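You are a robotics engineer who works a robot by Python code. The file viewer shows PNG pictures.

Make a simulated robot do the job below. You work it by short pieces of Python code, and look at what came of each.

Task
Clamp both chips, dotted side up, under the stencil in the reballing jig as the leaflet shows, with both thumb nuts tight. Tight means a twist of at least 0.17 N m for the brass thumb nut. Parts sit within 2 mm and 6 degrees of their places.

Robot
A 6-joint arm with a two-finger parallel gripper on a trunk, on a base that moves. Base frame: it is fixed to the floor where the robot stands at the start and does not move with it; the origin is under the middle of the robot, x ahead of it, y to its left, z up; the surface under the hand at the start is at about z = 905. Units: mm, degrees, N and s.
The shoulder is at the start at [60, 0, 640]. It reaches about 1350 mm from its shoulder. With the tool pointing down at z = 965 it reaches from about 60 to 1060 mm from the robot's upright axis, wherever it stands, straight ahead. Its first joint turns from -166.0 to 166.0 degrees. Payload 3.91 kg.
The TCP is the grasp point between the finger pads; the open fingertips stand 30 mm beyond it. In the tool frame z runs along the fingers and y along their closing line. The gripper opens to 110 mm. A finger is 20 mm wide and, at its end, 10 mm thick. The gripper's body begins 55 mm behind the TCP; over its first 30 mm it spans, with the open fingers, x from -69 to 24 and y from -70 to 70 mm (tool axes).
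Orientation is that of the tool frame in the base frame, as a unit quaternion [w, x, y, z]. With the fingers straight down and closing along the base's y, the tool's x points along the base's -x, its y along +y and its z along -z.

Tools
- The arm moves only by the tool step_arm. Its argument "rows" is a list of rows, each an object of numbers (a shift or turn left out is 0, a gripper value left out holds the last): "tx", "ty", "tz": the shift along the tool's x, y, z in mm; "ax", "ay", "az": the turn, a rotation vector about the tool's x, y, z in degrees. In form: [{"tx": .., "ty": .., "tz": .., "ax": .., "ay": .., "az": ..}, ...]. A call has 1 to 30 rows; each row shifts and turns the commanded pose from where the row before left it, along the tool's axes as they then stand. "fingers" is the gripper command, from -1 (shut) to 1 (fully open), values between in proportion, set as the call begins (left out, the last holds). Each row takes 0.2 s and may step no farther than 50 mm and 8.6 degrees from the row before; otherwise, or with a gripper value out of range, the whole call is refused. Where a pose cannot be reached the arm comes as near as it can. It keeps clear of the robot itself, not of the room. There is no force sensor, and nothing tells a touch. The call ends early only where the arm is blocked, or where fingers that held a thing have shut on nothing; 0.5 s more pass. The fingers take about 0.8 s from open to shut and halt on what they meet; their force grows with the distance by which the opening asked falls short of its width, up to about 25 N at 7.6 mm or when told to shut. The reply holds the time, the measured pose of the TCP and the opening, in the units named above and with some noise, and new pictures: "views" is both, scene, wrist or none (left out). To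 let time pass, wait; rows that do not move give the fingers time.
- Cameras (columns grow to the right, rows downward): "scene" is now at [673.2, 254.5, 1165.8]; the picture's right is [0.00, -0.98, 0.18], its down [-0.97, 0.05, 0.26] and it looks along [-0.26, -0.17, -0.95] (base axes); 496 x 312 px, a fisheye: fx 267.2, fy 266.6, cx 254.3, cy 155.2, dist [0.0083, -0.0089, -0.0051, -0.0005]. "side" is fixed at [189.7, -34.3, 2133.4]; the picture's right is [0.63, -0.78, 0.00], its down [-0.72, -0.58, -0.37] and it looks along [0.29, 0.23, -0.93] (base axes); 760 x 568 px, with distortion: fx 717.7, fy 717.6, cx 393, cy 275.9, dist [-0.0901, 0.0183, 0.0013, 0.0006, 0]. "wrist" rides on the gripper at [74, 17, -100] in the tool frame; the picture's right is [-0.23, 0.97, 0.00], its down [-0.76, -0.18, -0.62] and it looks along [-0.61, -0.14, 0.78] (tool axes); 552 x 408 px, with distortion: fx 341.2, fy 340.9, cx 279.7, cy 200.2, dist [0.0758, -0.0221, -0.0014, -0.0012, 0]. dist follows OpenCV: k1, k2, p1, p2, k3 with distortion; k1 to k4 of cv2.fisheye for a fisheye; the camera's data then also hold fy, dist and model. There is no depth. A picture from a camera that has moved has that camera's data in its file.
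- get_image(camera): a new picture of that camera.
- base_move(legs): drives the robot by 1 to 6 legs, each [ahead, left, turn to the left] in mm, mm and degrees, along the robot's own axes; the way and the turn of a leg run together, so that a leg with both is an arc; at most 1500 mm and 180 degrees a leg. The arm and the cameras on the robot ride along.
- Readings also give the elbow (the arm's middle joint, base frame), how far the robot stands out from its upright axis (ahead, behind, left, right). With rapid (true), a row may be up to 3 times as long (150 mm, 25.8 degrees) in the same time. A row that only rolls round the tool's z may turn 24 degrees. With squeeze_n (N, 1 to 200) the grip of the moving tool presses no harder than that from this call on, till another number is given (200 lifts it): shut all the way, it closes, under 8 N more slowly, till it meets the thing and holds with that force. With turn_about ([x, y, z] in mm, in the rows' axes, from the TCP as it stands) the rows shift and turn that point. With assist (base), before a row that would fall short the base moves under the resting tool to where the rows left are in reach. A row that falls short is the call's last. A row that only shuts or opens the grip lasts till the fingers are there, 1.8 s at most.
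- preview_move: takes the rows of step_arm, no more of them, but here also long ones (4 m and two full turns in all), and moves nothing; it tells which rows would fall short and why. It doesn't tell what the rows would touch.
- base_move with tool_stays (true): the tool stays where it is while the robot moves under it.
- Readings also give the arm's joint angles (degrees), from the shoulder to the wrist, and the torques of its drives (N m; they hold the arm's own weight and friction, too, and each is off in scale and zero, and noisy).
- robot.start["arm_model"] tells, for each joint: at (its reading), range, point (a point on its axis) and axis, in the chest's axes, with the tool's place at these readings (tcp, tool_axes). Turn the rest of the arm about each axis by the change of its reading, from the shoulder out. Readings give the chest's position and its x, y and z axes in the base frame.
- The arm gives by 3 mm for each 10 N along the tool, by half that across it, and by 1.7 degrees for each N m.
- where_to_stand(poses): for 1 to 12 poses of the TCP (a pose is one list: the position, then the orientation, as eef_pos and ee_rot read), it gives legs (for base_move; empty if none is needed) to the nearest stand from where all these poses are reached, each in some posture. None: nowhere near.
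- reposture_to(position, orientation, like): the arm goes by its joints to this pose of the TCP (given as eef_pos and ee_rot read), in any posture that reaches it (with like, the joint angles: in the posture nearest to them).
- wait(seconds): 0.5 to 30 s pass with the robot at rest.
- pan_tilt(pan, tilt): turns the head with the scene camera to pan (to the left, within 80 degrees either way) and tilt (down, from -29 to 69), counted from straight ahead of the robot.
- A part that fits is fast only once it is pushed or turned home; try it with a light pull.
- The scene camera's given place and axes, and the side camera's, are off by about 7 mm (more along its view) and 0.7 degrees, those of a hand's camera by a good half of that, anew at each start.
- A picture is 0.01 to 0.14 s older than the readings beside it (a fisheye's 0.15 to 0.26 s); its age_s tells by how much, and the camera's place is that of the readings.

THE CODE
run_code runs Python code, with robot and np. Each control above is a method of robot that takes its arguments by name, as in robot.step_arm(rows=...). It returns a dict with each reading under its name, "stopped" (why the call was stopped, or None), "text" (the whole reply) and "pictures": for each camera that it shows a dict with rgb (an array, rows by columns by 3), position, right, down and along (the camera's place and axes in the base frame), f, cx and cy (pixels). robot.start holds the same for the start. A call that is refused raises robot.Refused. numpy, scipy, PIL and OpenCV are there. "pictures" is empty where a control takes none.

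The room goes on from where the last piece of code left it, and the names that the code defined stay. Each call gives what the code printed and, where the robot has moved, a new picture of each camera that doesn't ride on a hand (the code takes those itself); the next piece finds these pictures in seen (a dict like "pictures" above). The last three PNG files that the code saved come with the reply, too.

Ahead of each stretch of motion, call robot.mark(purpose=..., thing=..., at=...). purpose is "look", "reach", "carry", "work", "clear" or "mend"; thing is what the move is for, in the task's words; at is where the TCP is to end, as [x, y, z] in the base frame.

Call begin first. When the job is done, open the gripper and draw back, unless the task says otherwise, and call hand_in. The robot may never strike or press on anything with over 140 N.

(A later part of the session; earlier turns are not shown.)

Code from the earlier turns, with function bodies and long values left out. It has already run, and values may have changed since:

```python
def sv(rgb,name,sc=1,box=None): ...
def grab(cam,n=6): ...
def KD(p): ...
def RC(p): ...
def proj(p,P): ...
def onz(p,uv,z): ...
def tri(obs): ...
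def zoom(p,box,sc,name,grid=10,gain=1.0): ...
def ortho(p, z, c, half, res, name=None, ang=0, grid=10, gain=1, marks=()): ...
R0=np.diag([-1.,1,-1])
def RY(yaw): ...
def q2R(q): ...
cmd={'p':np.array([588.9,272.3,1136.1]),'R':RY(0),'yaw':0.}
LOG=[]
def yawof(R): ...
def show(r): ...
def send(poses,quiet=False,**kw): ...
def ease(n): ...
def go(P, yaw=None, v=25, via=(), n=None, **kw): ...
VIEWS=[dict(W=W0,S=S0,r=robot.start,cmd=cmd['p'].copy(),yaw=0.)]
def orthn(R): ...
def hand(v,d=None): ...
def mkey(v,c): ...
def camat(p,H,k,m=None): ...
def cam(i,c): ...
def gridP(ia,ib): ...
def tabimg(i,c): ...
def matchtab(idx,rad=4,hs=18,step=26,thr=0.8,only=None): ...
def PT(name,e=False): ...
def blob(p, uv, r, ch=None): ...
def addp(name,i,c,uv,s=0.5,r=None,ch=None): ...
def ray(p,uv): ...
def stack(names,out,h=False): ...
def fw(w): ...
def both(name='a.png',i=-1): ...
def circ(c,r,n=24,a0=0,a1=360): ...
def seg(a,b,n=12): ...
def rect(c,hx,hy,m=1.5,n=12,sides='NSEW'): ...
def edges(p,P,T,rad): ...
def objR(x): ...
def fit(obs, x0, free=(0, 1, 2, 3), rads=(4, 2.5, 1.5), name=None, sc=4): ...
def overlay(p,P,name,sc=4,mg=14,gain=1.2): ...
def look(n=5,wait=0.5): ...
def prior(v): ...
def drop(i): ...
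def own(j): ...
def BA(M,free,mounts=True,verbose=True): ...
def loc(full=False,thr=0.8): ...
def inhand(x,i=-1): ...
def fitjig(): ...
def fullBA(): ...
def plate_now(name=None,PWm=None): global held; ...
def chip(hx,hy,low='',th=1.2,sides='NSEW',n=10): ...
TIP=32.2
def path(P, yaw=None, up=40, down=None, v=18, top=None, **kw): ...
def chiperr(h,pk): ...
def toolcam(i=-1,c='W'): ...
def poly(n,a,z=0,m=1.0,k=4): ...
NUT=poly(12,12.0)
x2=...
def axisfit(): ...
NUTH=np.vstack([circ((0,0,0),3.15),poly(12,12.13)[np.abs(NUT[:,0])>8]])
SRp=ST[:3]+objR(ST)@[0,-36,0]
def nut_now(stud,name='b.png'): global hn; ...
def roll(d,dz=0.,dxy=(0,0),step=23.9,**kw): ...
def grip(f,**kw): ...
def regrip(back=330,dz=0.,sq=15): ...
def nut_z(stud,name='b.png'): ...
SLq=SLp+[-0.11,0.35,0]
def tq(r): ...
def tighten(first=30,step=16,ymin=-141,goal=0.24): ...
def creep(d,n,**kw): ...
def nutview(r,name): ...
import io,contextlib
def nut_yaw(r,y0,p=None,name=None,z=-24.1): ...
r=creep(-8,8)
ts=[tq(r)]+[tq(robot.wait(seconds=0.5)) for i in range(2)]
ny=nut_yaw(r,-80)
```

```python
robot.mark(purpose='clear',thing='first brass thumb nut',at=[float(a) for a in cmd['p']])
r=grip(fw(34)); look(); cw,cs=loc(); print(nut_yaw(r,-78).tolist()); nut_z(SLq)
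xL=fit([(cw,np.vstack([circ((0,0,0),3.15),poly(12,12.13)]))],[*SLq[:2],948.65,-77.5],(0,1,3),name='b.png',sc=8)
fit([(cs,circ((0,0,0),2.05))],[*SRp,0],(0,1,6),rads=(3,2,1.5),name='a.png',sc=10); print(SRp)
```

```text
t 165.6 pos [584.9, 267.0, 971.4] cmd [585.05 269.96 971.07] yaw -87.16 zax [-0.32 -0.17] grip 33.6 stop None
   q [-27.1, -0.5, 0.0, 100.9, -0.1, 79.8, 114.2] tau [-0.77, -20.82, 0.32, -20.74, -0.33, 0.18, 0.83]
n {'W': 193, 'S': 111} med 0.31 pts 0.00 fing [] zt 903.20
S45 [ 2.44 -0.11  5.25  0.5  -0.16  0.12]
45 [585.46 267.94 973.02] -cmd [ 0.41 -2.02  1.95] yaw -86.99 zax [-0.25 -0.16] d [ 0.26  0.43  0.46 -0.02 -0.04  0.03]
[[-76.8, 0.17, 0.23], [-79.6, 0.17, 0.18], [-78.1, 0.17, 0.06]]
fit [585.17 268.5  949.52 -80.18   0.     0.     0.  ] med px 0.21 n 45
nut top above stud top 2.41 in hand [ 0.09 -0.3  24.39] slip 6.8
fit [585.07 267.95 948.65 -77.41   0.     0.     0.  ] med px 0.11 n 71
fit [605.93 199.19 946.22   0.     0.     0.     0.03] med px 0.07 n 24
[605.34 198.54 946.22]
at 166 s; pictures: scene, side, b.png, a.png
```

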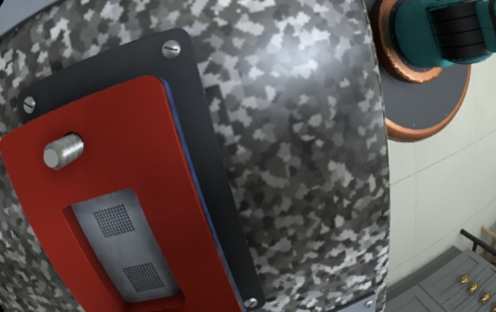

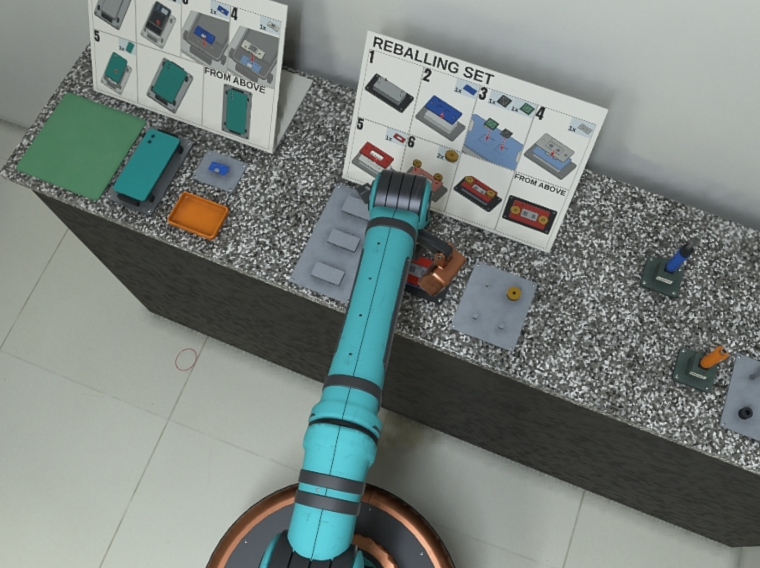

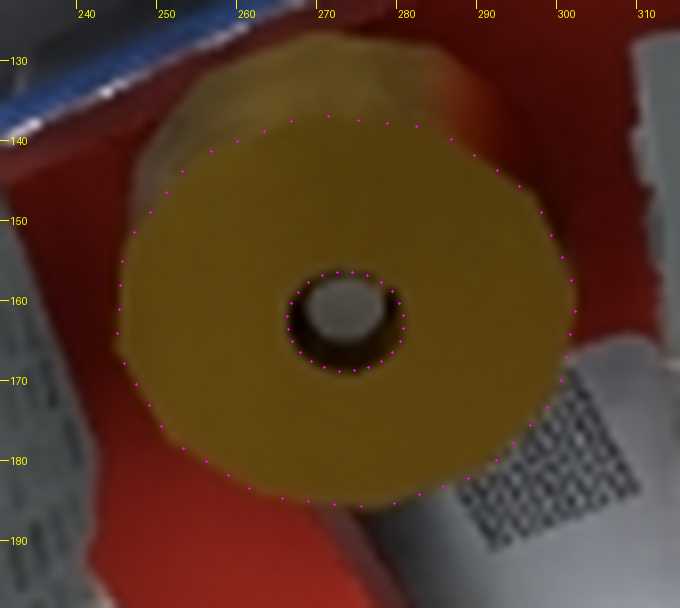

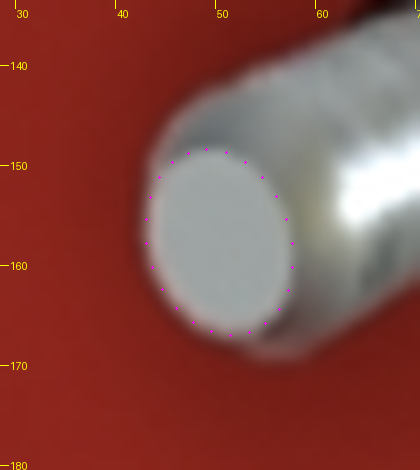

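```python
TOPC=circ((0,0,0),2.05); ob=[]
for i,c in((7,'S'),(12,'S'),(14,'S'),(32,'S'),(35,'W'),(39,'W'),(40,'W'),(43,'W'),(45,'S')):
    p=cam(i,c); x=fit([(p,TOPC)],[*SRp,0],(0,1,6),rads=(3,2,1.5)); ob.append((p,proj(p,x[:3]))); overlay(p,x[:3]+TOPC[:,:3],'s%d.bmp'%len(ob),5)
stack(['s%d.bmp'%(j+1) for j in range(len(ob))],'a.png',True)
print(tri(ob)); print(tri(ob[3:])); print(tri(ob[4:]))
```

```text
fit [605.19 198.59 946.22   0.     0.     0.     0.15] med px 0.22 n 14
fit [605.39 198.35 946.22   0.     0.     0.     0.68] med px 0.22 n 16
fit [605.86 199.26 946.22   0.     0.     0.     0.04] med px 0.65 n 10
fit [605.47 198.09 946.22   0.     0.     0.     0.57] med px 0.20 n 15
fit [604.76 198.29 946.22   0.     0.     0.     0.03] med px 0.08 n 24
fit [604.71 198.2  946.22   0.     0.     0.     0.01] med px 0.07 n 24
fit [604.7  197.92 946.22   0.     0.     0.    -0.02] med px 0.10 n 24
fit [604.71 197.98 946.22   0.     0.     0.    -0.02] med px 0.02 n 24
fit [605.93 199.19 946.22   0.     0.     0.     0.03] med px 0.07 n 24
(array([605.22, 198.42, 946.71]), [array([-0.4,  0.9]), array([0.3, 1.8]), array([ 2.6, -0.5]), array([0.7, 2.6]), array([ 0.3, -0.6]), array([ 0.3, -0.7]), array([ 0.3, -0.6]), array([ 0.4, -0.5]), array([ 1. , -2.9])])
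(array([605.13, 198.5 , 946.8 ]), [array([1. , 3.3]), array([ 0.2, -0.3]), array([ 0.1, -0.4]), array([ 0.1, -0.4]), array([ 0.2, -0.3]), array([ 1.2, -2.4])])
(array([605.19, 198.84, 947.35]), [array([-0.2,  0.1]), array([-0.2,  0.1]), array([ 0.1, -0.1]), array([0.2, 0. ]), array([-0.1, -0.3])])
at 166 s; pictures: a.png
```

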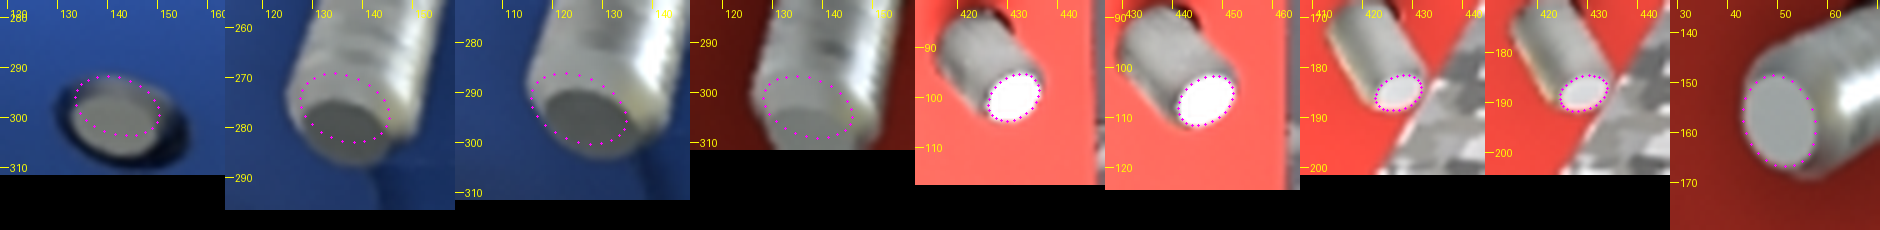

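```python
SRq=np.array([605.22,198.84,946.22])
AX=np.array([-0.75,-0.28,0]); OFFA=np.array([-0.15,-1.9,1.5])   # roll axis in my tool frame, and its mean offset from the command
tgt=x2[:3]+[0,0,TIP+6]-OFFA
robot.mark(purpose='reach',thing='second brass thumb nut',at=[float(a) for a in tgt-[0,0,14]])
r=path(tgt,61.1,top=1010,quiet=True)
look(); cw,cs=loc(); both()
x=fit([(cw,NUT)],x2,(0,1,3),name='b.png',sc=8); h2=inhand(x)[0]; print(h2)
```

```text
t 172.3 pos [674.5, 73.5, 958.6] cmd [673.05  75.4  956.95] yaw 60.93 zax [-0.04 -0.16] grip 33.6 stop None
   q [-6.9, 2.2, 0.0, 99.4, -0.1, 78.2, -54.0] tau [-0.1, -24.1, 0.31, -21.13, -0.01, 0.08, 0.77]
n {'W': 86, 'S': 64} med 0.42 pts 0.00 fing [] zt 903.20
S46 [ 3.03 -4.01  5.39  0.46 -0.22  0.11]
46 [672.79  72.44 958.84] -cmd [-0.26 -2.96  1.89] yaw 60.97 zax [-0.09 -0.16] d [-0.56 -1.25  0.03 -0.03  0.08  0.  ]
fit [672.9   73.46 920.25   0.66   0.     0.     0.15] med px 0.09 n 48
[-1.06  0.4  38.59]
at 172 s; pictures: scene, side, a.png, b.png
```

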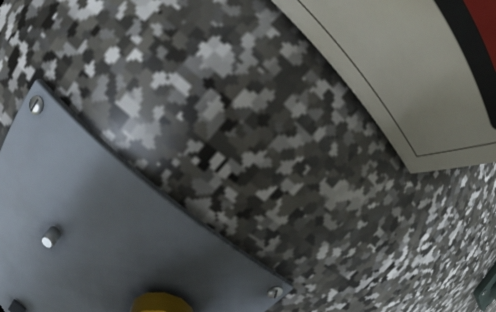

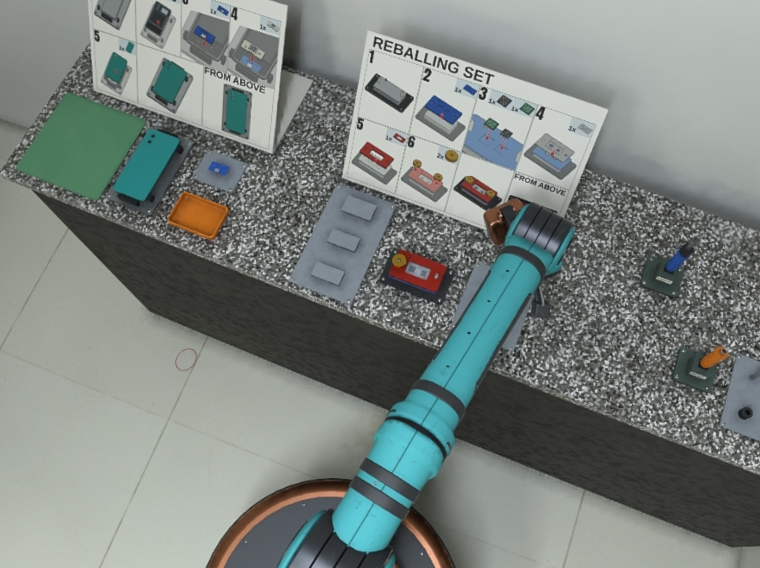

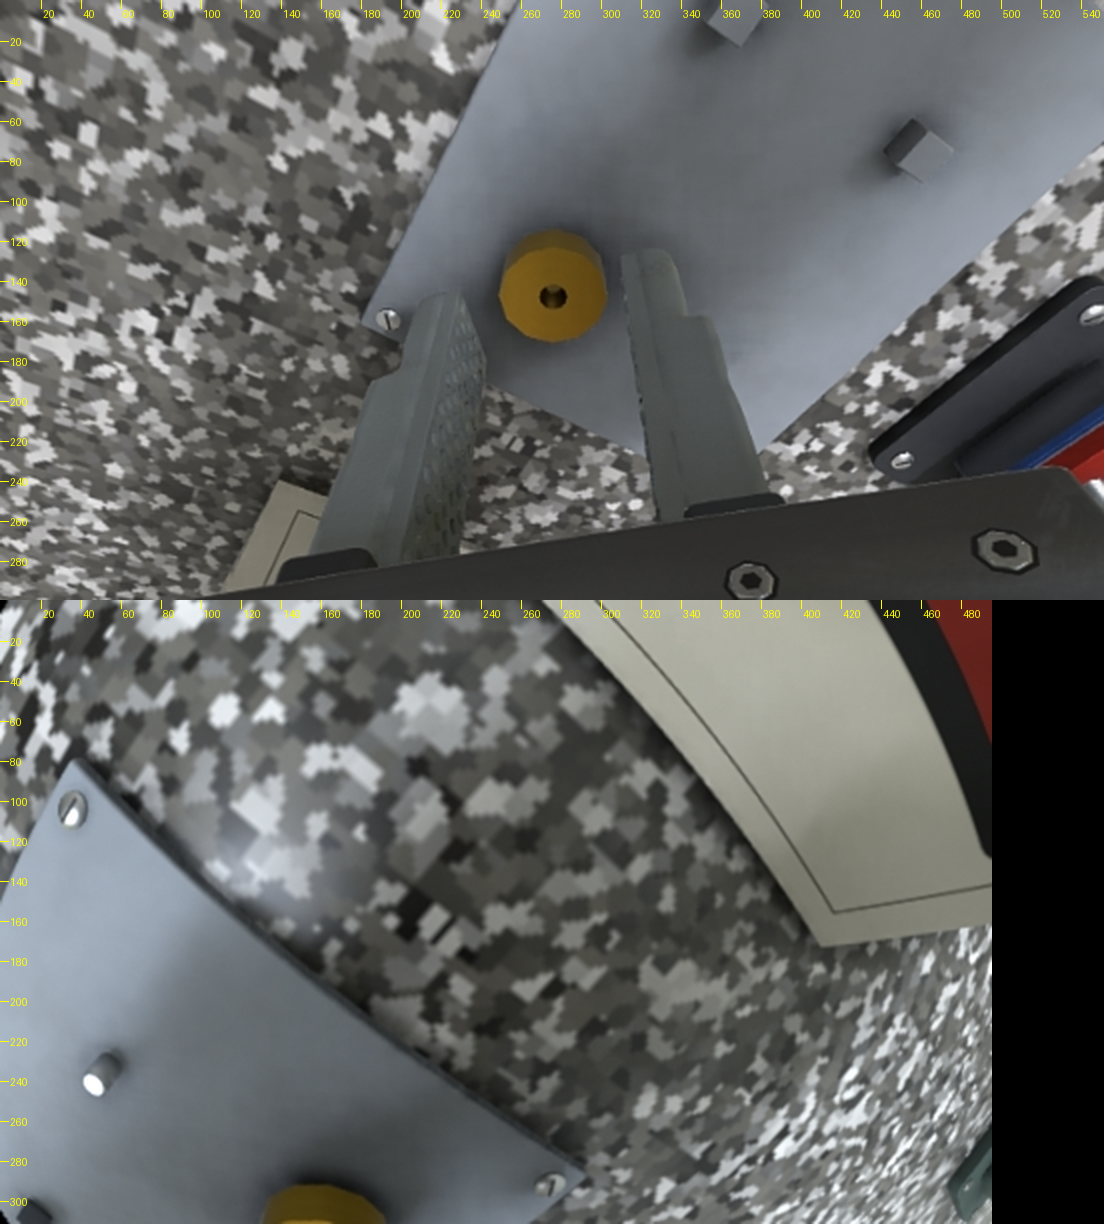

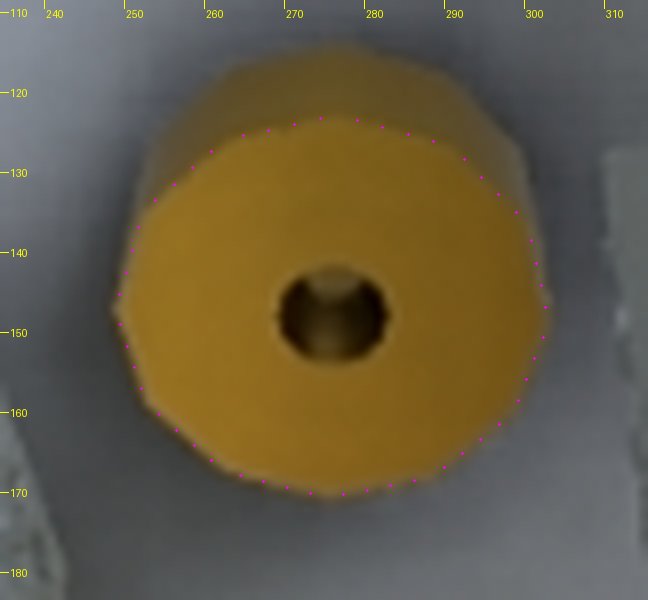

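```python
r=go(cmd['p']+cmd['R']@[-0.2,0.45,14.5],n=3,quiet=True)
r=grip(-1,squeeze_n=15)
look(); cw,cs=loc(); P,R=hand(VIEWS[-1])
x=fit([(cw,NUTH)],[*(P+R@[-.8,-.3,24])[:2],920.3,yawof(R)],(0,1,3)); hn=inhand(x)[0]; print(hn)
assert 23<r['grip_width']<25 and np.linalg.norm(hn-[-.75,-.3,24])<1.8
Y2=185.
tgt=SRq+[0,0,13+3]-RY(Y2)@(hn-AX)-OFFA
robot.mark(purpose='carry',thing='second brass thumb nut',at=[float(a) for a in tgt-[0,0,9]])
r=go(cmd['p']+[0,0,16],n=3,quiet=True)
a=np.r_[cmd['p'][:2],1012]; b=np.r_[tgt[:2],1012]
r=go(tgt,Y2,via=[a,a,b,b],quiet=True)
look(); cw,cs=loc(); both(); x=nut_now(SRq)
```

```text
t 174.4 pos [673.3, 74.8, 944.6] cmd [672.76  75.8  942.45] yaw 61.34 zax [0. 0.] grip 23.9 stop None
   q [-7.0, 2.4, 0.0, 100.6, -0.1, 76.9, -54.3] tau [-0.01, -23.94, 0.1, -20.88, 0.04, 0.18, 0.77]
n {'W': 60, 'S': 51} med 0.39 pts 0.00 fing [] zt 903.20
S47 [ 2.96 -4.01  5.43  0.45 -0.19  0.12]
47 [673.02  73.18 944.68] -cmd [ 0.26 -2.61  2.24] yaw 61.41 zax [-0.16 -0.2 ] d [-0.15 -1.44  0.21 -0.13  0.08 -0.  ]
fit [673.79  73.71 920.3   58.18   0.     0.     0.  ] med px 0.11 n 48
[-0.94 -0.44 24.38]
t 180.3 pos [605.0, 201.5, 986.1] cmd [605.57 200.59 985.1 ] yaw -175.07 zax [-0.34 -0.01] grip 23.9 stop None
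   q [-20.2, -1.5, 0.0, 100.5, 0.1, 81.1, -164.8] tau [-0.61, -19.99, -0.5, -20.84, -0.14, 0.27, 0.77]
n {'W': 85, 'S': 149} med 0.34 pts 0.00 fing [] zt 903.20
S48 [ 5.12 -0.7   4.94  0.4  -0.2   0.15]
48 [606.37 199.32 986.84] -cmd [ 0.8  -1.28  1.74] yaw -174.97 zax [-0.23  0.  ] d [ 0.87 -1.13  0.32 -0.01 -0.06  0.01]
fit [ 605.31  199.64  962.46 -177.21    0.      0.      0.  ] med px 0.10 n 47
inhand [-0.93 -0.41 24.38] top - stud [ 0.09  0.8  16.24]
at 180 s; pictures: scene, side, a.png, b.png
```

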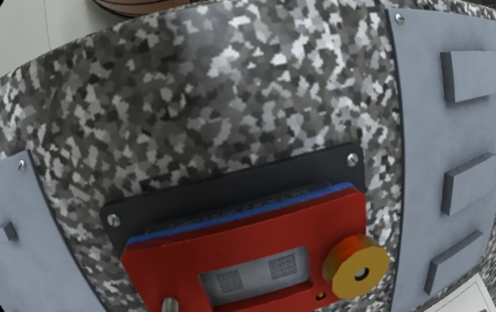

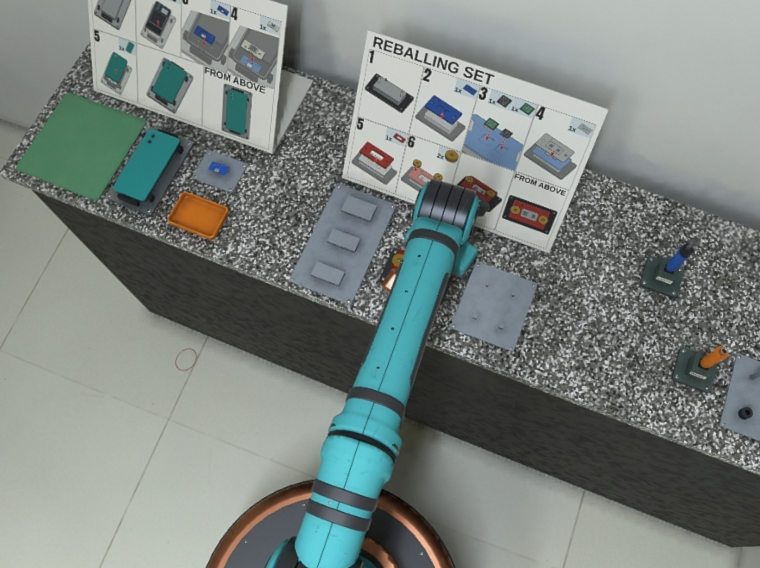

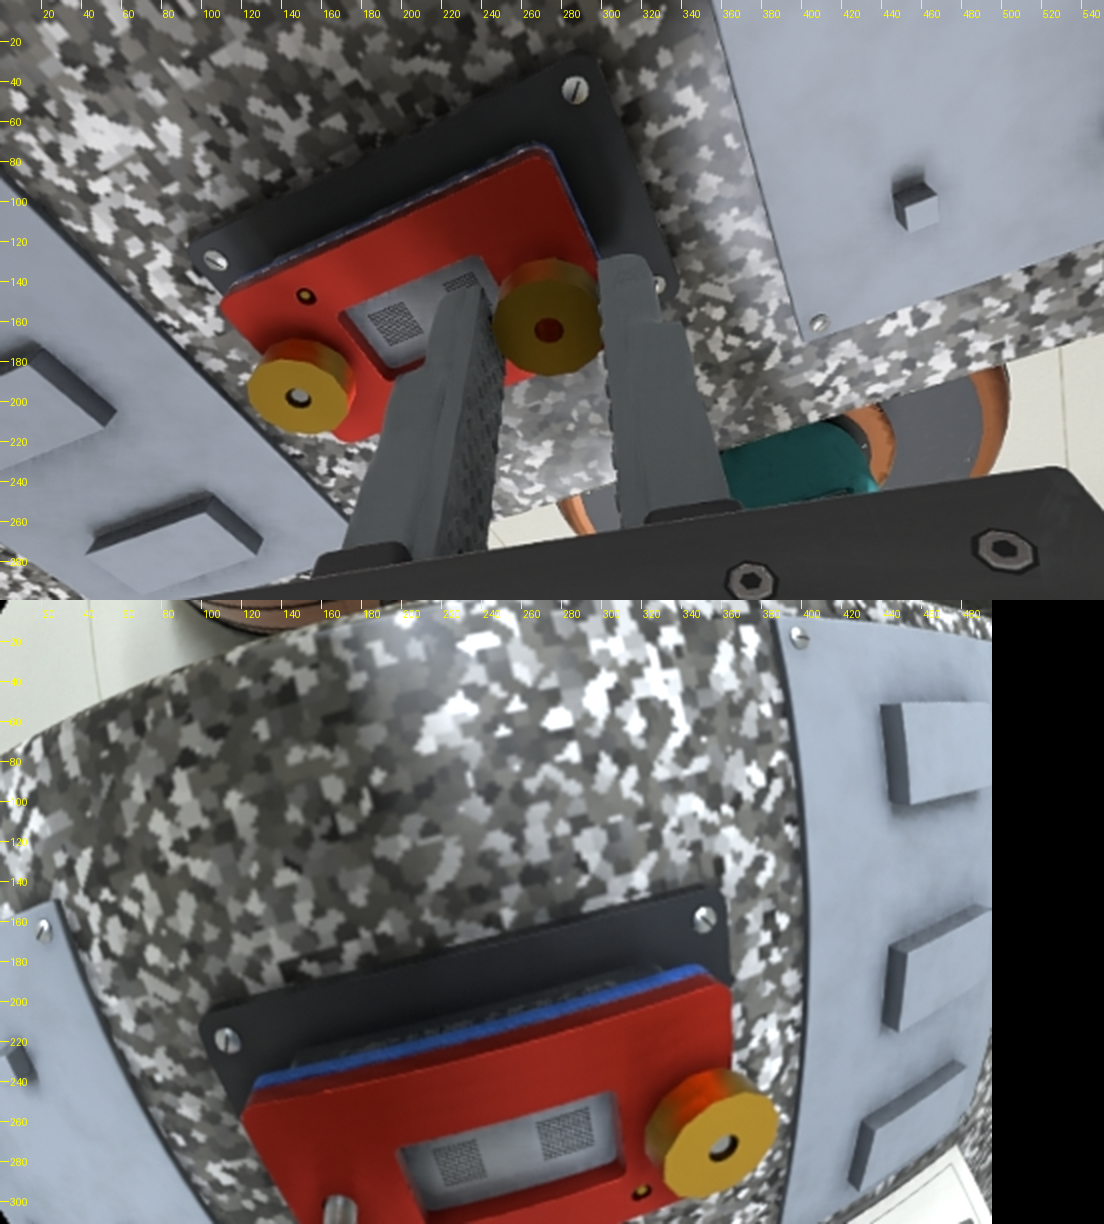

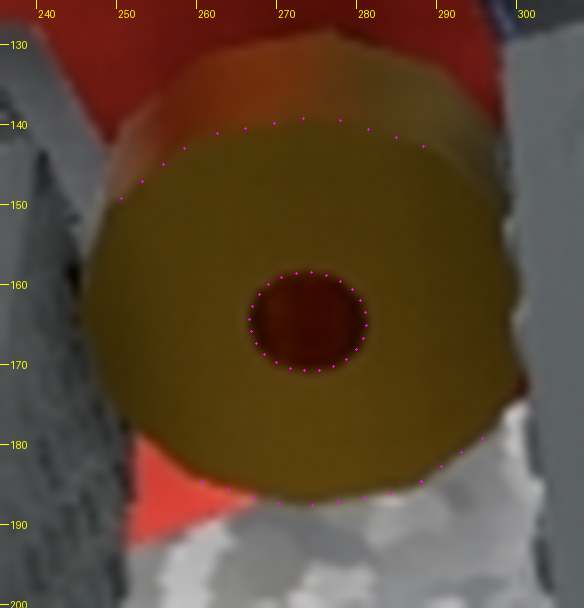

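```python
r=go(cmd['p']+[-0.05,-0.55,-5.0],n=3,via=[cmd['p']+[-0.05,-0.55,-0.5]],quiet=True)
look(); cw,cs=loc(); x=nut_now(SRq)
if x[2]-SRq[2]<12.4 and VIEWS[-1]['r']['joint torques'][3]<-19:
    r=go(cmd['p']+np.r_[-0.4*(x[:2]-SRq[:2]),6.67-(x[2]-SRq[2])-1.3],n=3,quiet=True)
    look(); cw,cs=loc(); x=nut_now(SRq)
```

```text
t 181.8 pos [605.3, 199.9, 980.8] cmd [605.52 200.04 980.1 ] yaw -175.07 zax [-0.35  0.1 ] grip 23.9 stop None
   q [-20.0, -1.4, 0.0, 101.0, 0.2, 80.6, -164.9] tau [-0.08, -19.77, -0.37, -21.08, -0.28, 0.2, 0.8]
n {'W': 85, 'S': 140} med 0.33 pts 0.00 fing [] zt 903.20
S49 [ 5.15 -1.23  5.3   0.39 -0.2   0.16]
49 [606.57 198.28 981.49] -cmd [ 1.05 -1.76  1.39] yaw -174.98 zax [-0.28  0.06] d [ 0.83 -1.2  -0.06 -0.04 -0.01  0.01]
fit [ 605.46  198.61  957.12 -176.98    0.      0.      0.  ] med px 0.13 n 46
inhand [-0.96 -0.39 24.38] top - stud [ 0.24 -0.23 10.9 ]
t 183.0 pos [605.0, 198.9, 976.6] cmd [605.42 200.14 974.57] yaw -175.07 zax [-0.35  0.1 ] grip 23.7 stop None
   q [-20.1, -1.4, 0.0, 101.5, 0.2, 80.1, -164.9] tau [-0.69, -19.09, 0.51, -20.95, -0.13, 0.15, 0.8]
n {'W': 85, 'S': 135} med 0.35 pts 0.00 fing [] zt 903.20
S50 [ 5.14 -1.22  5.31  0.39 -0.21  0.16]
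50 [606.32 198.52 977.07] -cmd [ 0.89 -1.62  2.5 ] yaw -174.98 zax [-0.25  0.07] d [ 0.58 -0.41  0.06 -0.   -0.05 -0.  ]
fit [ 605.16  198.73  952.7  -177.32    0.      0.      0.  ] med px 0.11 n 45
inhand [-1.03 -0.28 24.38] top - stud [-0.06 -0.11  6.48]
at 183 s; pictures: scene, side, b.png
```

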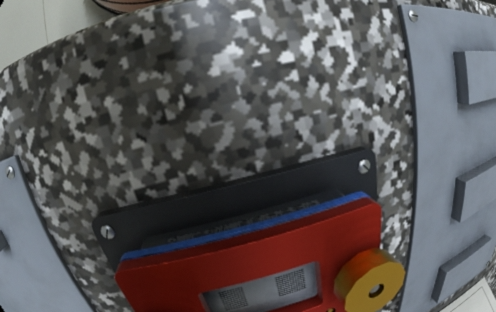

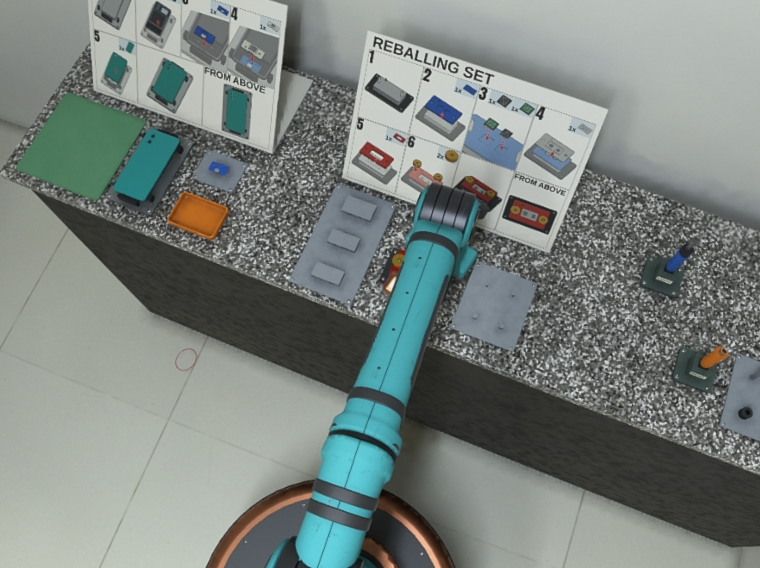

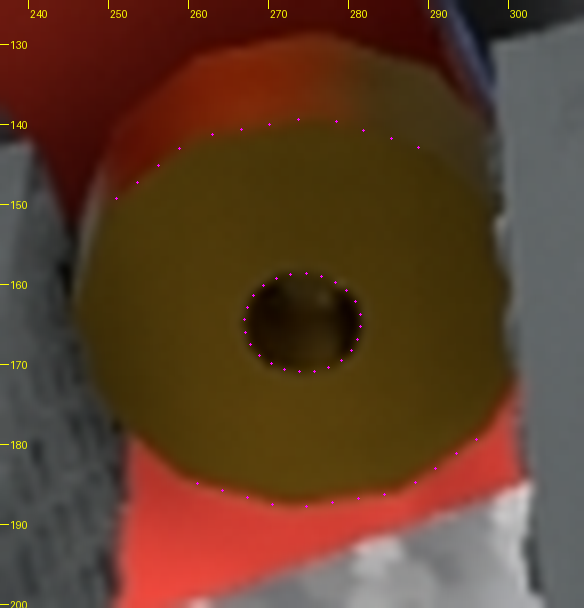

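```python
robot.mark(purpose='work',thing='second brass thumb nut',at=[float(a) for a in cmd['p']-[0,0,4]])
r=roll(-330,-1.4)
look(); cw,cs=loc(); x=nut_now(SRq); x=nut_z(SRq)
```

```text
t 186.6 pos [604.5, 200.1, 975.5] cmd [605.42 200.14 973.17] yaw -144.98 zax [ 0.07 -0.22] grip 23.6 stop None
   q [-20.2, -1.5, 0.0, 101.7, -0.2, 79.7, 165.2] tau [0.03, -18.02, -0.05, -20.16, -0.25, 0.35, 0.65]
t 187.1 pos [604.6, 200.1, 975.5] cmd [605.42 200.14 973.17] yaw -144.98 zax [-0.04 -0.25] grip 23.6 stop None
   q [-20.2, -1.5, 0.0, 101.7, -0.1, 79.7, 165.2] tau [-0.75, -18.24, 0.42, -19.68, -0.34, 0.19, 0.8]
n {'W': 64, 'S': 158} med 0.44 pts 0.00 fing [] zt 903.20
S51 [ 4.42 -0.36  5.27  0.46 -0.22  0.17]
51 [606.05 199.1  975.96] -cmd [ 0.62 -1.03  2.78] yaw -144.90 zax [ 0.12 -0.1 ] d [ 0.75 -0.38  0.26  0.07 -0.1   0.02]
fit [ 605.09  198.68  951.58 -148.09    0.      0.      0.  ] med px 0.10 n 48
inhand [-1.05 -0.27 24.38] top - stud [-0.13 -0.16  5.36]
fit [ 605.08  198.68  951.58 -148.01    0.      0.      0.  ] med px 0.10 n 48
nut top above stud top 5.64 in hand [-0.87 -0.23 24.09] slip -3.1
at 187 s; pictures: scene, side, b.png
```

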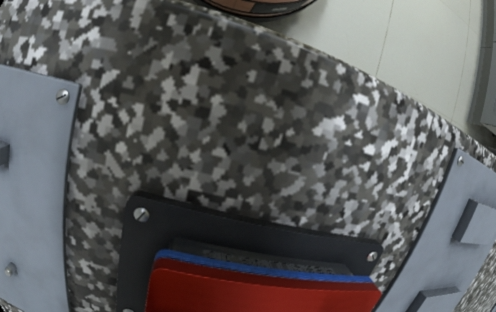

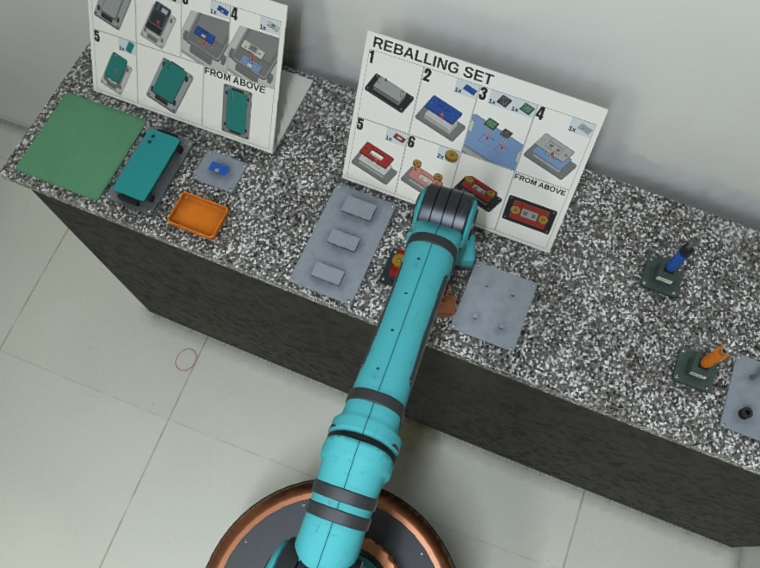

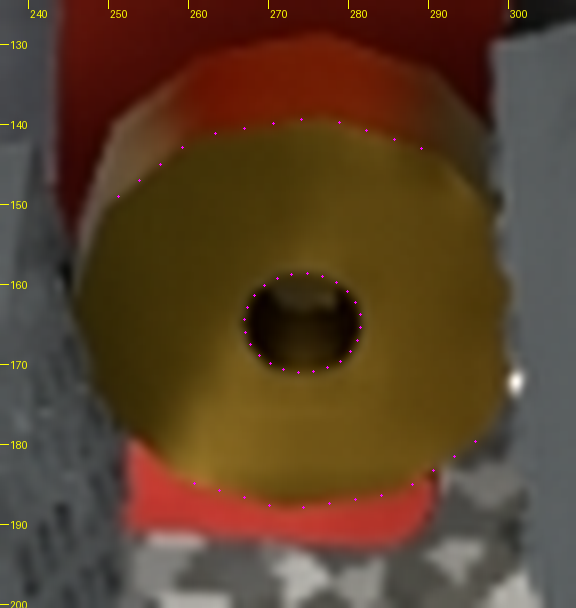

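```python
SRq2=SRq+[-0.13,-0.16,0]
for k in range(3):
    regrip(dz=0.4 if k==0 else 0)
    r=roll(-330,-0.9); assert not r['stopped']
look(); cw,cs=loc(); x=nut_z(SRq2); ny=nut_yaw(VIEWS[-1]['r'],-145); print(ny.tolist())
```

```text
t 192.4 pos [604.8, 199.5, 974.7] cmd [605.42 200.14 973.57] yaw -174.84 zax [-0.23 -0.01] grip 23.4 stop None
   q [-20.1, -1.5, 0.0, 101.8, 0.1, 79.7, -165.2] tau [0.15, -19.26, 0.09, -20.82, -0.28, 0.52, 0.73]
t 196.1 pos [603.9, 199.6, 973.2] cmd [605.42 200.14 972.67] yaw -144.98 zax [0.33 0.1 ] grip 23.4 stop None
   q [-20.2, -1.6, 0.0, 102.0, -0.1, 79.2, 165.2] tau [0.0, -20.82, -0.17, -22.85, -0.47, -0.06, 0.78]
t 201.3 pos [605.7, 199.7, 973.3] cmd [605.42 200.14 972.67] yaw -174.84 zax [-0.23 -0.01] grip 23.8 stop None
   q [-20.1, -1.5, 0.0, 101.9, 0.1, 79.6, -165.0] tau [0.89, -21.4, 0.11, -22.11, -0.4, 0.36, 0.68]
t 205.3 pos [604.3, 200.2, 971.6] cmd [605.42 200.14 971.77] yaw -144.83 zax [ 0.03 -0.11] grip 23.5 stop None
   q [-20.2, -1.5, 0.0, 102.1, -0.2, 79.2, 165.0] tau [1.14, -20.46, -0.13, -23.04, -0.73, 0.03, 0.73]
t 211.2 pos [605.3, 200.0, 973.6] cmd [605.42 200.14 971.77] yaw -174.96 zax [-0.12  0.11] grip 23.4 stop None
   q [-20.0, -1.4, 0.0, 101.9, 0.2, 79.5, -165.2] tau [0.86, -19.73, -0.72, -20.99, -0.4, 0.42, 0.79]
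t 215.0 pos [605.4, 199.6, 971.8] cmd [605.42 200.14 970.87] yaw -144.83 zax [ 0.18 -0.18] grip 23.5 stop None
   q [-20.2, -1.6, 0.0, 102.1, -0.1, 79.0, 165.1] tau [0.83, -22.6, -0.5, -21.4, -0.47, 0.72, 0.87]
t 215.5 pos [605.4, 199.6, 971.8] cmd [605.42 200.14 970.87] yaw -144.83 zax [ 0.18 -0.18] grip 23.5 stop None
   q [-20.2, -1.6, 0.0, 102.1, -0.1, 79.0, 165.1] tau [0.06, -21.73, 0.18, -21.26, -0.43, 0.89, 0.81]
n {'W': 59, 'S': 148} med 0.41 pts 0.00 fing [] zt 903.20
S52 [ 4.37 -0.33  5.28  0.46 -0.2   0.18]
52 [606.24 199.31 972.18] -cmd [ 0.81 -0.83  1.31] yaw -144.79 zax [ 0.36 -0.01] d [-0.04  0.12 -0.36  0.07 -0.12  0.02]
fit [ 604.36  198.47  947.79 -139.56    0.      0.      0.  ] med px 0.18 n 47
nut top above stud top 2.75 in hand [-1.4  -0.29 23.2 ] slip 5.2
[[-135.2, 0.22, 0.11], [-136.9, 0.18, 0.1], [-136.2, 0.13, 0.05]]
at 216 s; pictures: scene, side, b.png
```

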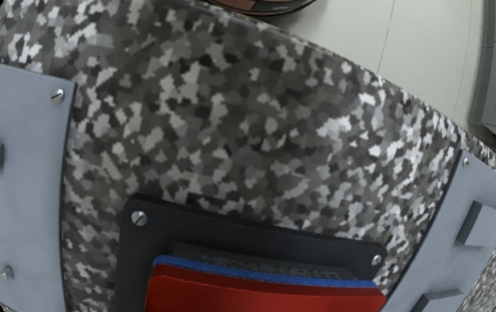

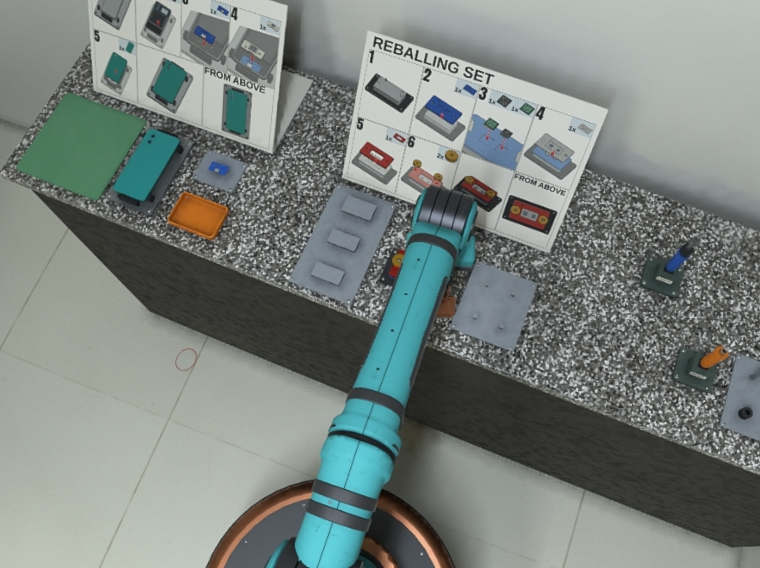

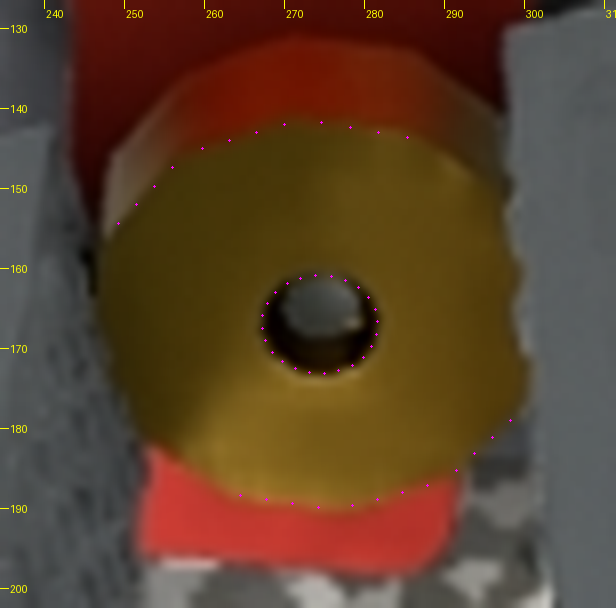

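```python
regrip(188,dz=0.2,sq=200)
def lag(r):
    hy=cmd['yaw']; ny=nut_yaw(r,hy+3,z=-23.6); ny=ny[ny[:,2]<0.22] if (ny[:,2]<0.22).any() else ny
    print('   nut behind hand',np.round(ny[:,0]-hy,1),ny[:,1:].tolist()); return np.median(ny[:,0])-hy
l0=lag(LOG[-1][2])
r=roll(-70,-0.2); l=lag(r)
for i in range(7):
    r=creep(-12,6); l=lag(r)
    if tq(r)>0.17 or l-l0>6: break
```

```text
t 219.4 pos [604.8, 200.1, 972.1] cmd [605.42 200.14 971.07] yaw 43.18 zax [-0.32 -0.13] grip 23.6 stop None
   q [-20.1, -1.5, 0.0, 102.0, 0.0, 79.7, -23.0] tau [0.67, -19.52, 0.07, -21.84, -0.46, -0.05, 0.77]
   nut behind hand [ 4.1 -7.5 -4.2] [[0.17, 0.06], [0.2, 0.21], [0.13, 0.1]]
t 220.9 pos [604.7, 199.4, 973.0] cmd [605.42 200.14 970.87] yaw -27.18 zax [-0.08  0.14] grip 23.7 stop None
   q [-20.1, -1.6, 0.0, 102.1, 0.1, 79.3, 47.2] tau [1.54, -19.71, -0.14, -20.46, -1.35, 0.08, 0.83]
   nut behind hand [2.2 2.1] [[0.12, 0.11], [0.19, 0.06]]
yaw -39.00 meas -38.90 twist -0.22 grip 22.9 [0.44, -19.03, -0.24, -21.51, -0.45, -0.11, 0.56]
   nut behind hand [4.9 6.2] [[0.14, 0.11], [0.17, 0.06]]
at 223 s; pictures: scene, side
```

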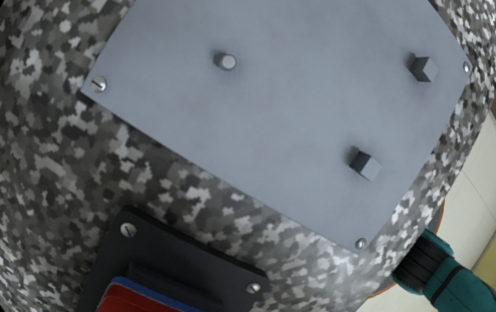

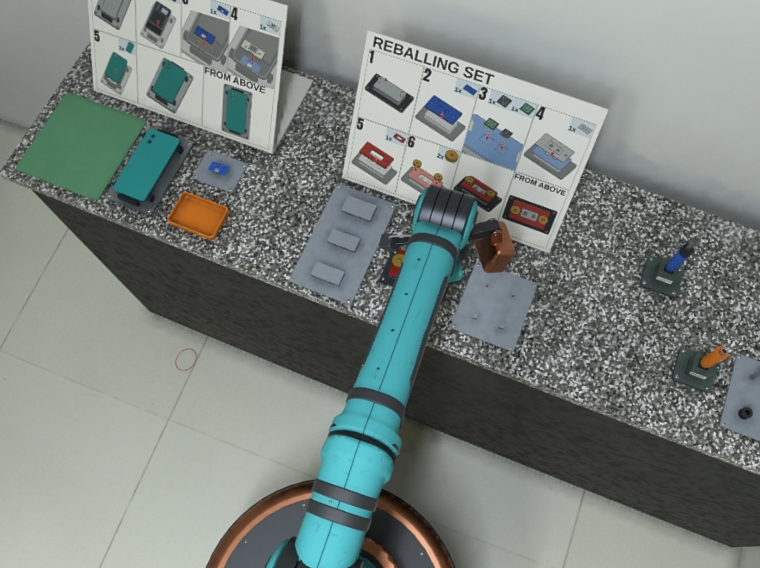

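```python
for i in range(6):
    r=creep(-10,6); ts=[tq(r),tq(robot.wait(seconds=0.5))]; print('   ',np.round(ts,2)); l=lag(r)
    if np.mean(ts)>0.17 or l>10 or l<-4: break
look(wait=0); cw,cs=loc(); x=nut_z(SRq2)
```

```text
yaw -49.00 meas -48.67 twist -0.09 grip 22.9 [-0.31, -19.45, 0.15, -20.96, -0.62, 0.15, 0.69]
    [-0.09  0.1 ]
   nut behind hand [6.7 4.5 6. ] [[0.16, 0.08], [0.14, 0.12], [0.19, 0.06]]
yaw -59.00 meas -58.82 twist -0.07 grip 22.9 [-0.5, -19.81, 0.16, -21.31, -0.25, 0.2, 0.71]
    [-0.07  0.03]
   nut behind hand [8.  4.7 6.2] [[0.17, 0.16], [0.18, 0.12], [0.19, 0.06]]
yaw -69.00 meas -68.65 twist -0.08 grip 22.9 [1.19, -20.57, -0.33, -19.35, -0.67, 0.61, 0.7]
    [-0.08  0.07]
   nut behind hand [7.3 6.1 6.3] [[0.24, 0.13], [0.2, 0.13], [0.18, 0.06]]
yaw -79.00 meas -78.72 twist 0.01 grip 22.9 [0.94, -19.15, -0.4, -20.92, -0.67, 0.09, 0.79]
    [ 0.01 -0.02]
   nut behind hand [3.1] [[0.18, 0.06]]
yaw -89.00 meas -88.70 twist 0.07 grip 22.9 [0.18, -20.02, -0.56, -20.36, -0.63, 0.19, 0.85]
    [0.07 0.04]
   nut behind hand [10.   2.2  4.1] [[0.18, 0.14], [0.19, 0.17], [0.18, 0.05]]
yaw -99.00 meas -98.92 twist 0.05 grip 22.9 [-0.28, -21.52, -0.32, -21.49, -0.39, 0.37, 0.83]
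    [ 0.05 -0.  ]
   nut behind hand [1.9 4.3] [[0.2, 0.18], [0.18, 0.06]]
n {'W': 112, 'S': 122} med 0.48 pts 0.00 fing [] zt 903.20
S53 [ 2.66  0.04  5.43  0.49 -0.07  0.11]
53 [605.47 199.34 972.22] -cmd [ 0.04 -0.79  1.34] yaw -98.81 zax [0.05 0.03] d [ 0.12 -0.29  0.21 -0.02 -0.02  0.02]
fit [604.92 198.27 947.84 -91.92   0.     0.     0.  ] med px 0.13 n 43
nut top above stud top 2.30 in hand [-0.73 -0.29 23.7 ] slip 6.9
at 235 s; pictures: scene, side, b.png
```

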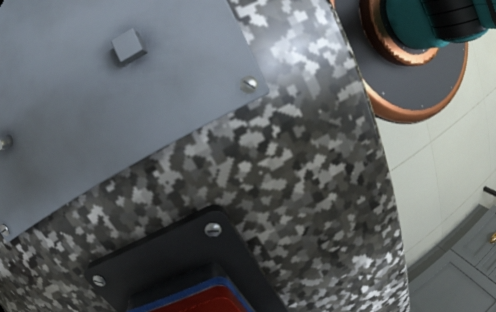

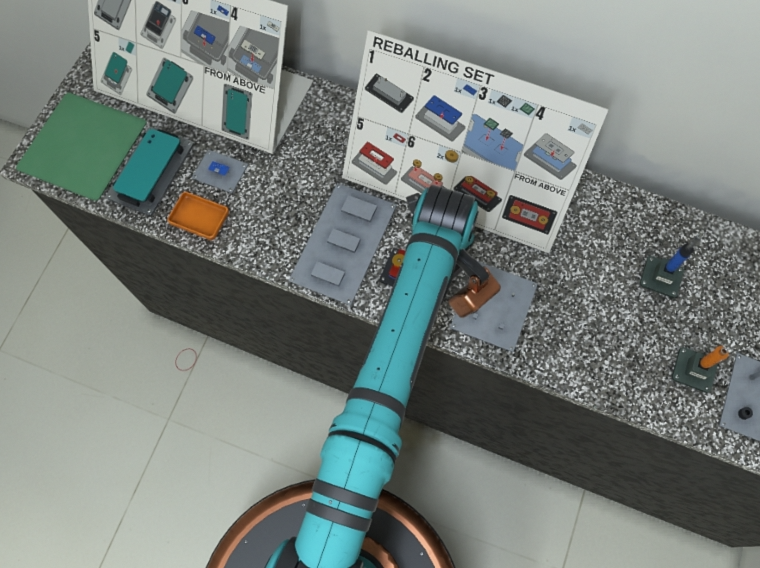

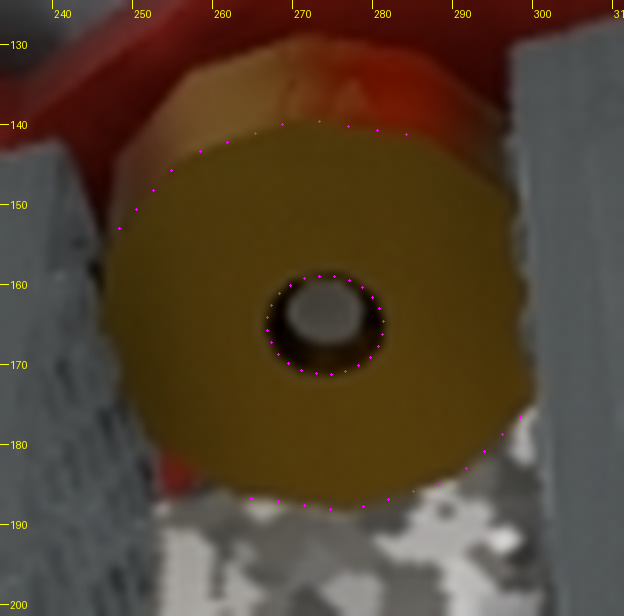

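```python
while cmd['yaw']-12>=-147.5:
    r=creep(-12,5); ts=[tq(r)]
    if ts[0]>0.1: ts.append(tq(robot.wait(seconds=0.5))); print('   ',np.round(ts,2))
    l=lag(r)
    if np.mean(ts)>0.17 or l>10 or l<-4: break
look(); cw,cs=loc(); x=nut_z(SRq2)
```

```text
yaw -111.00 meas -110.62 twist 0.25 grip 22.9 [0.95, -18.86, -0.14, -21.51, -0.42, -0.13, 1.03]
    [0.25 0.18]
   nut behind hand [8.8 8.8] [[0.19, 0.14], [0.17, 0.06]]
t 237.2 pos [605.2, 199.9, 971.4] cmd [605.42 200.14 970.87] yaw -110.78 zax [-0.09 -0.07] grip 23.0 stop None
   q [-20.1, -1.5, 0.0, 102.0, 0.0, 79.4, 130.9] tau [0.75, -18.82, -0.6, -21.58, -0.52, -0.32, 0.94]
n {'W': 91, 'S': 136} med 0.54 pts 0.00 fing [] zt 903.20
S54 [ 3.18  0.01  5.3   0.45 -0.15  0.11]
54 [605.67 199.04 972.15] -cmd [ 0.25 -1.1   1.28] yaw -110.76 zax [-0.09  0.02] d [ 0.24 -0.46  0.62  0.02  0.02 -0.04]
fit [ 604.89  198.29  947.77 -105.38    0.      0.      0.  ] med px 0.12 n 45
nut top above stud top 2.22 in hand [-0.55 -0.31 23.71] slip 5.4
at 237 s; pictures: scene, side, b.png
```

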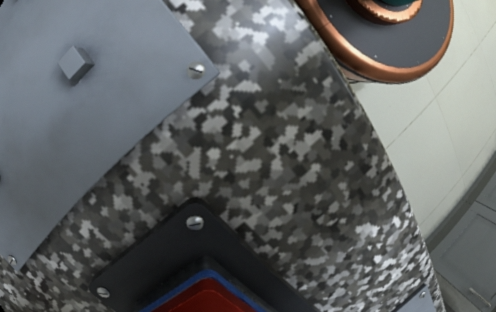

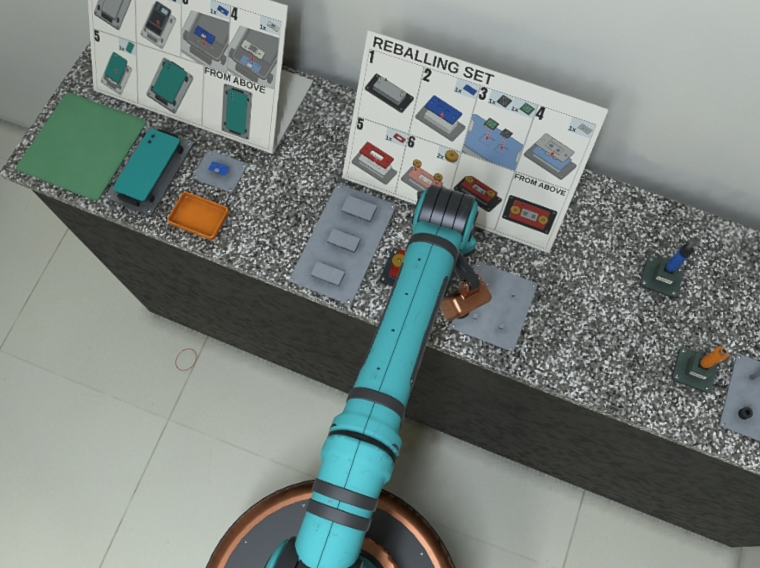

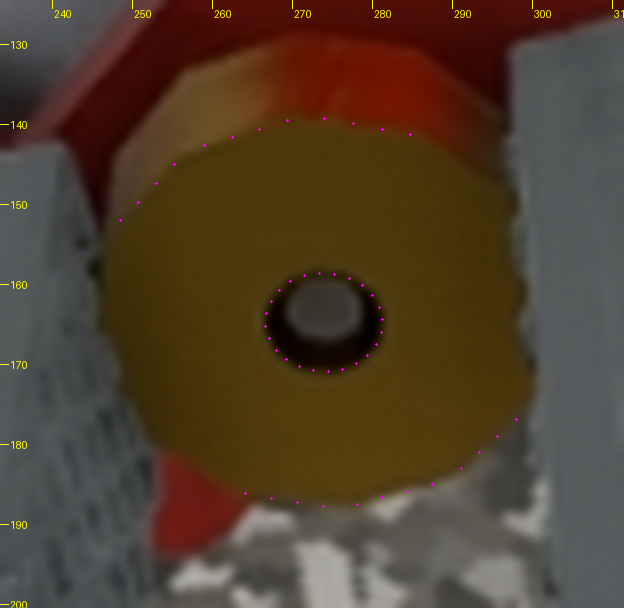

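```python
for i in range(4):
    r=creep(-4,5); ts=[tq(r),tq(robot.wait(seconds=0.5))]; print('   ',np.round(ts,2))
    ny=nut_yaw(r,cmd['yaw']+10,z=-23.6); print(ny.tolist()); l=np.median(ny[:,0])-cmd['yaw']
    if np.mean(ts)>0.33 or l>12.5: break
```

```text
yaw -115.00 meas -114.65 twist 0.04 grip 23.0 [0.81, -19.48, -0.44, -20.88, -0.74, -0.19, 0.82]
    [0.04 0.15]
[[-106.9, 0.07, 0.24], [-106.9, 0.19, 0.15], [-105.1, 0.17, 0.06]]
yaw -119.00 meas -118.41 twist 0.24 grip 23.2 [1.37, -18.93, 0.24, -21.41, -0.47, 0.06, 1.02]
    [0.24 0.22]
[[-106.4, 0.21, 0.17], [-110.5, 0.17, 0.12], [-108.1, 0.16, 0.06]]
yaw -123.00 meas -122.51 twist 0.19 grip 23.3 [1.07, -18.78, -0.03, -21.47, -0.29, -0.07, 0.97]
    [0.19 0.16]
[[-127.8, 0.06, 0.31], [-113.3, 0.15, 0.12], [-111.1, 0.16, 0.05]]
yaw -127.00 meas -126.00 twist 0.26 grip 23.4 [1.02, -19.74, -0.31, -21.85, -0.41, -0.06, 1.04]
    [0.26 0.17]
[[-108.2, 0.16, 0.23], [-116.0, 0.16, 0.14], [-114.0, 0.16, 0.05]]
at 244 s; pictures: scene, side
```

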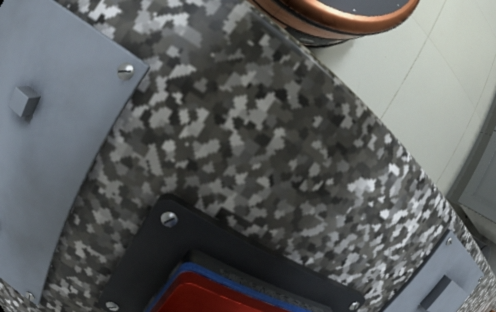

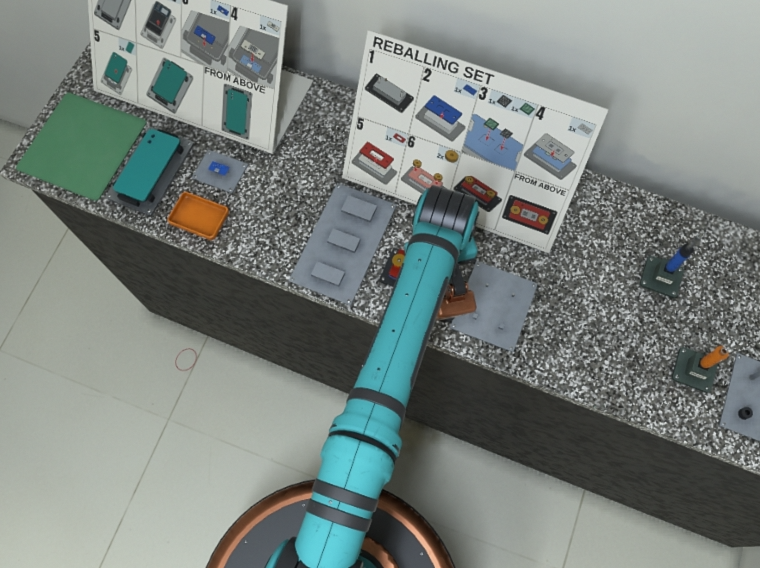

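```python
prev=-114.0
for i in range(4):
    r=creep(-5,5); ts=[tq(r),tq(robot.wait(seconds=0.5))]; print('   ',np.round(ts,2))
    ny=nut_yaw(r,prev-2,z=-23.6); print(ny.tolist()); now=ny[-1,0]; moved=prev-now; prev=now
    if np.mean(ts)>0.33 or moved<1.0: break
```

```text
yaw -132.00 meas -131.33 twist 0.29 grip 23.2 [0.89, -19.12, -0.28, -21.26, -0.44, 0.02, 1.07]
    [0.29 0.21]
[[-115.5, 0.18, 0.08], [-117.5, 0.14, 0.12], [-116.4, 0.17, 0.05]]
yaw -137.00 meas -136.82 twist 0.23 grip 23.8 [1.04, -19.17, 0.01, -21.04, -0.24, 0.08, 1.01]
    [0.23 0.26]
[[-109.4, 0.12, 0.26], [-119.1, 0.12, 0.13], [-118.1, 0.18, 0.04]]
yaw -142.00 meas -141.72 twist 0.02 grip 24.0 [0.02, -22.07, -0.23, -21.2, -0.4, 0.61, 0.8]
    [0.02 0.25]
[[-114.7, 0.15, 0.16], [-115.0, 0.09, 0.15], [-118.3, 0.17, 0.05]]
at 250 s; pictures: scene, side
```

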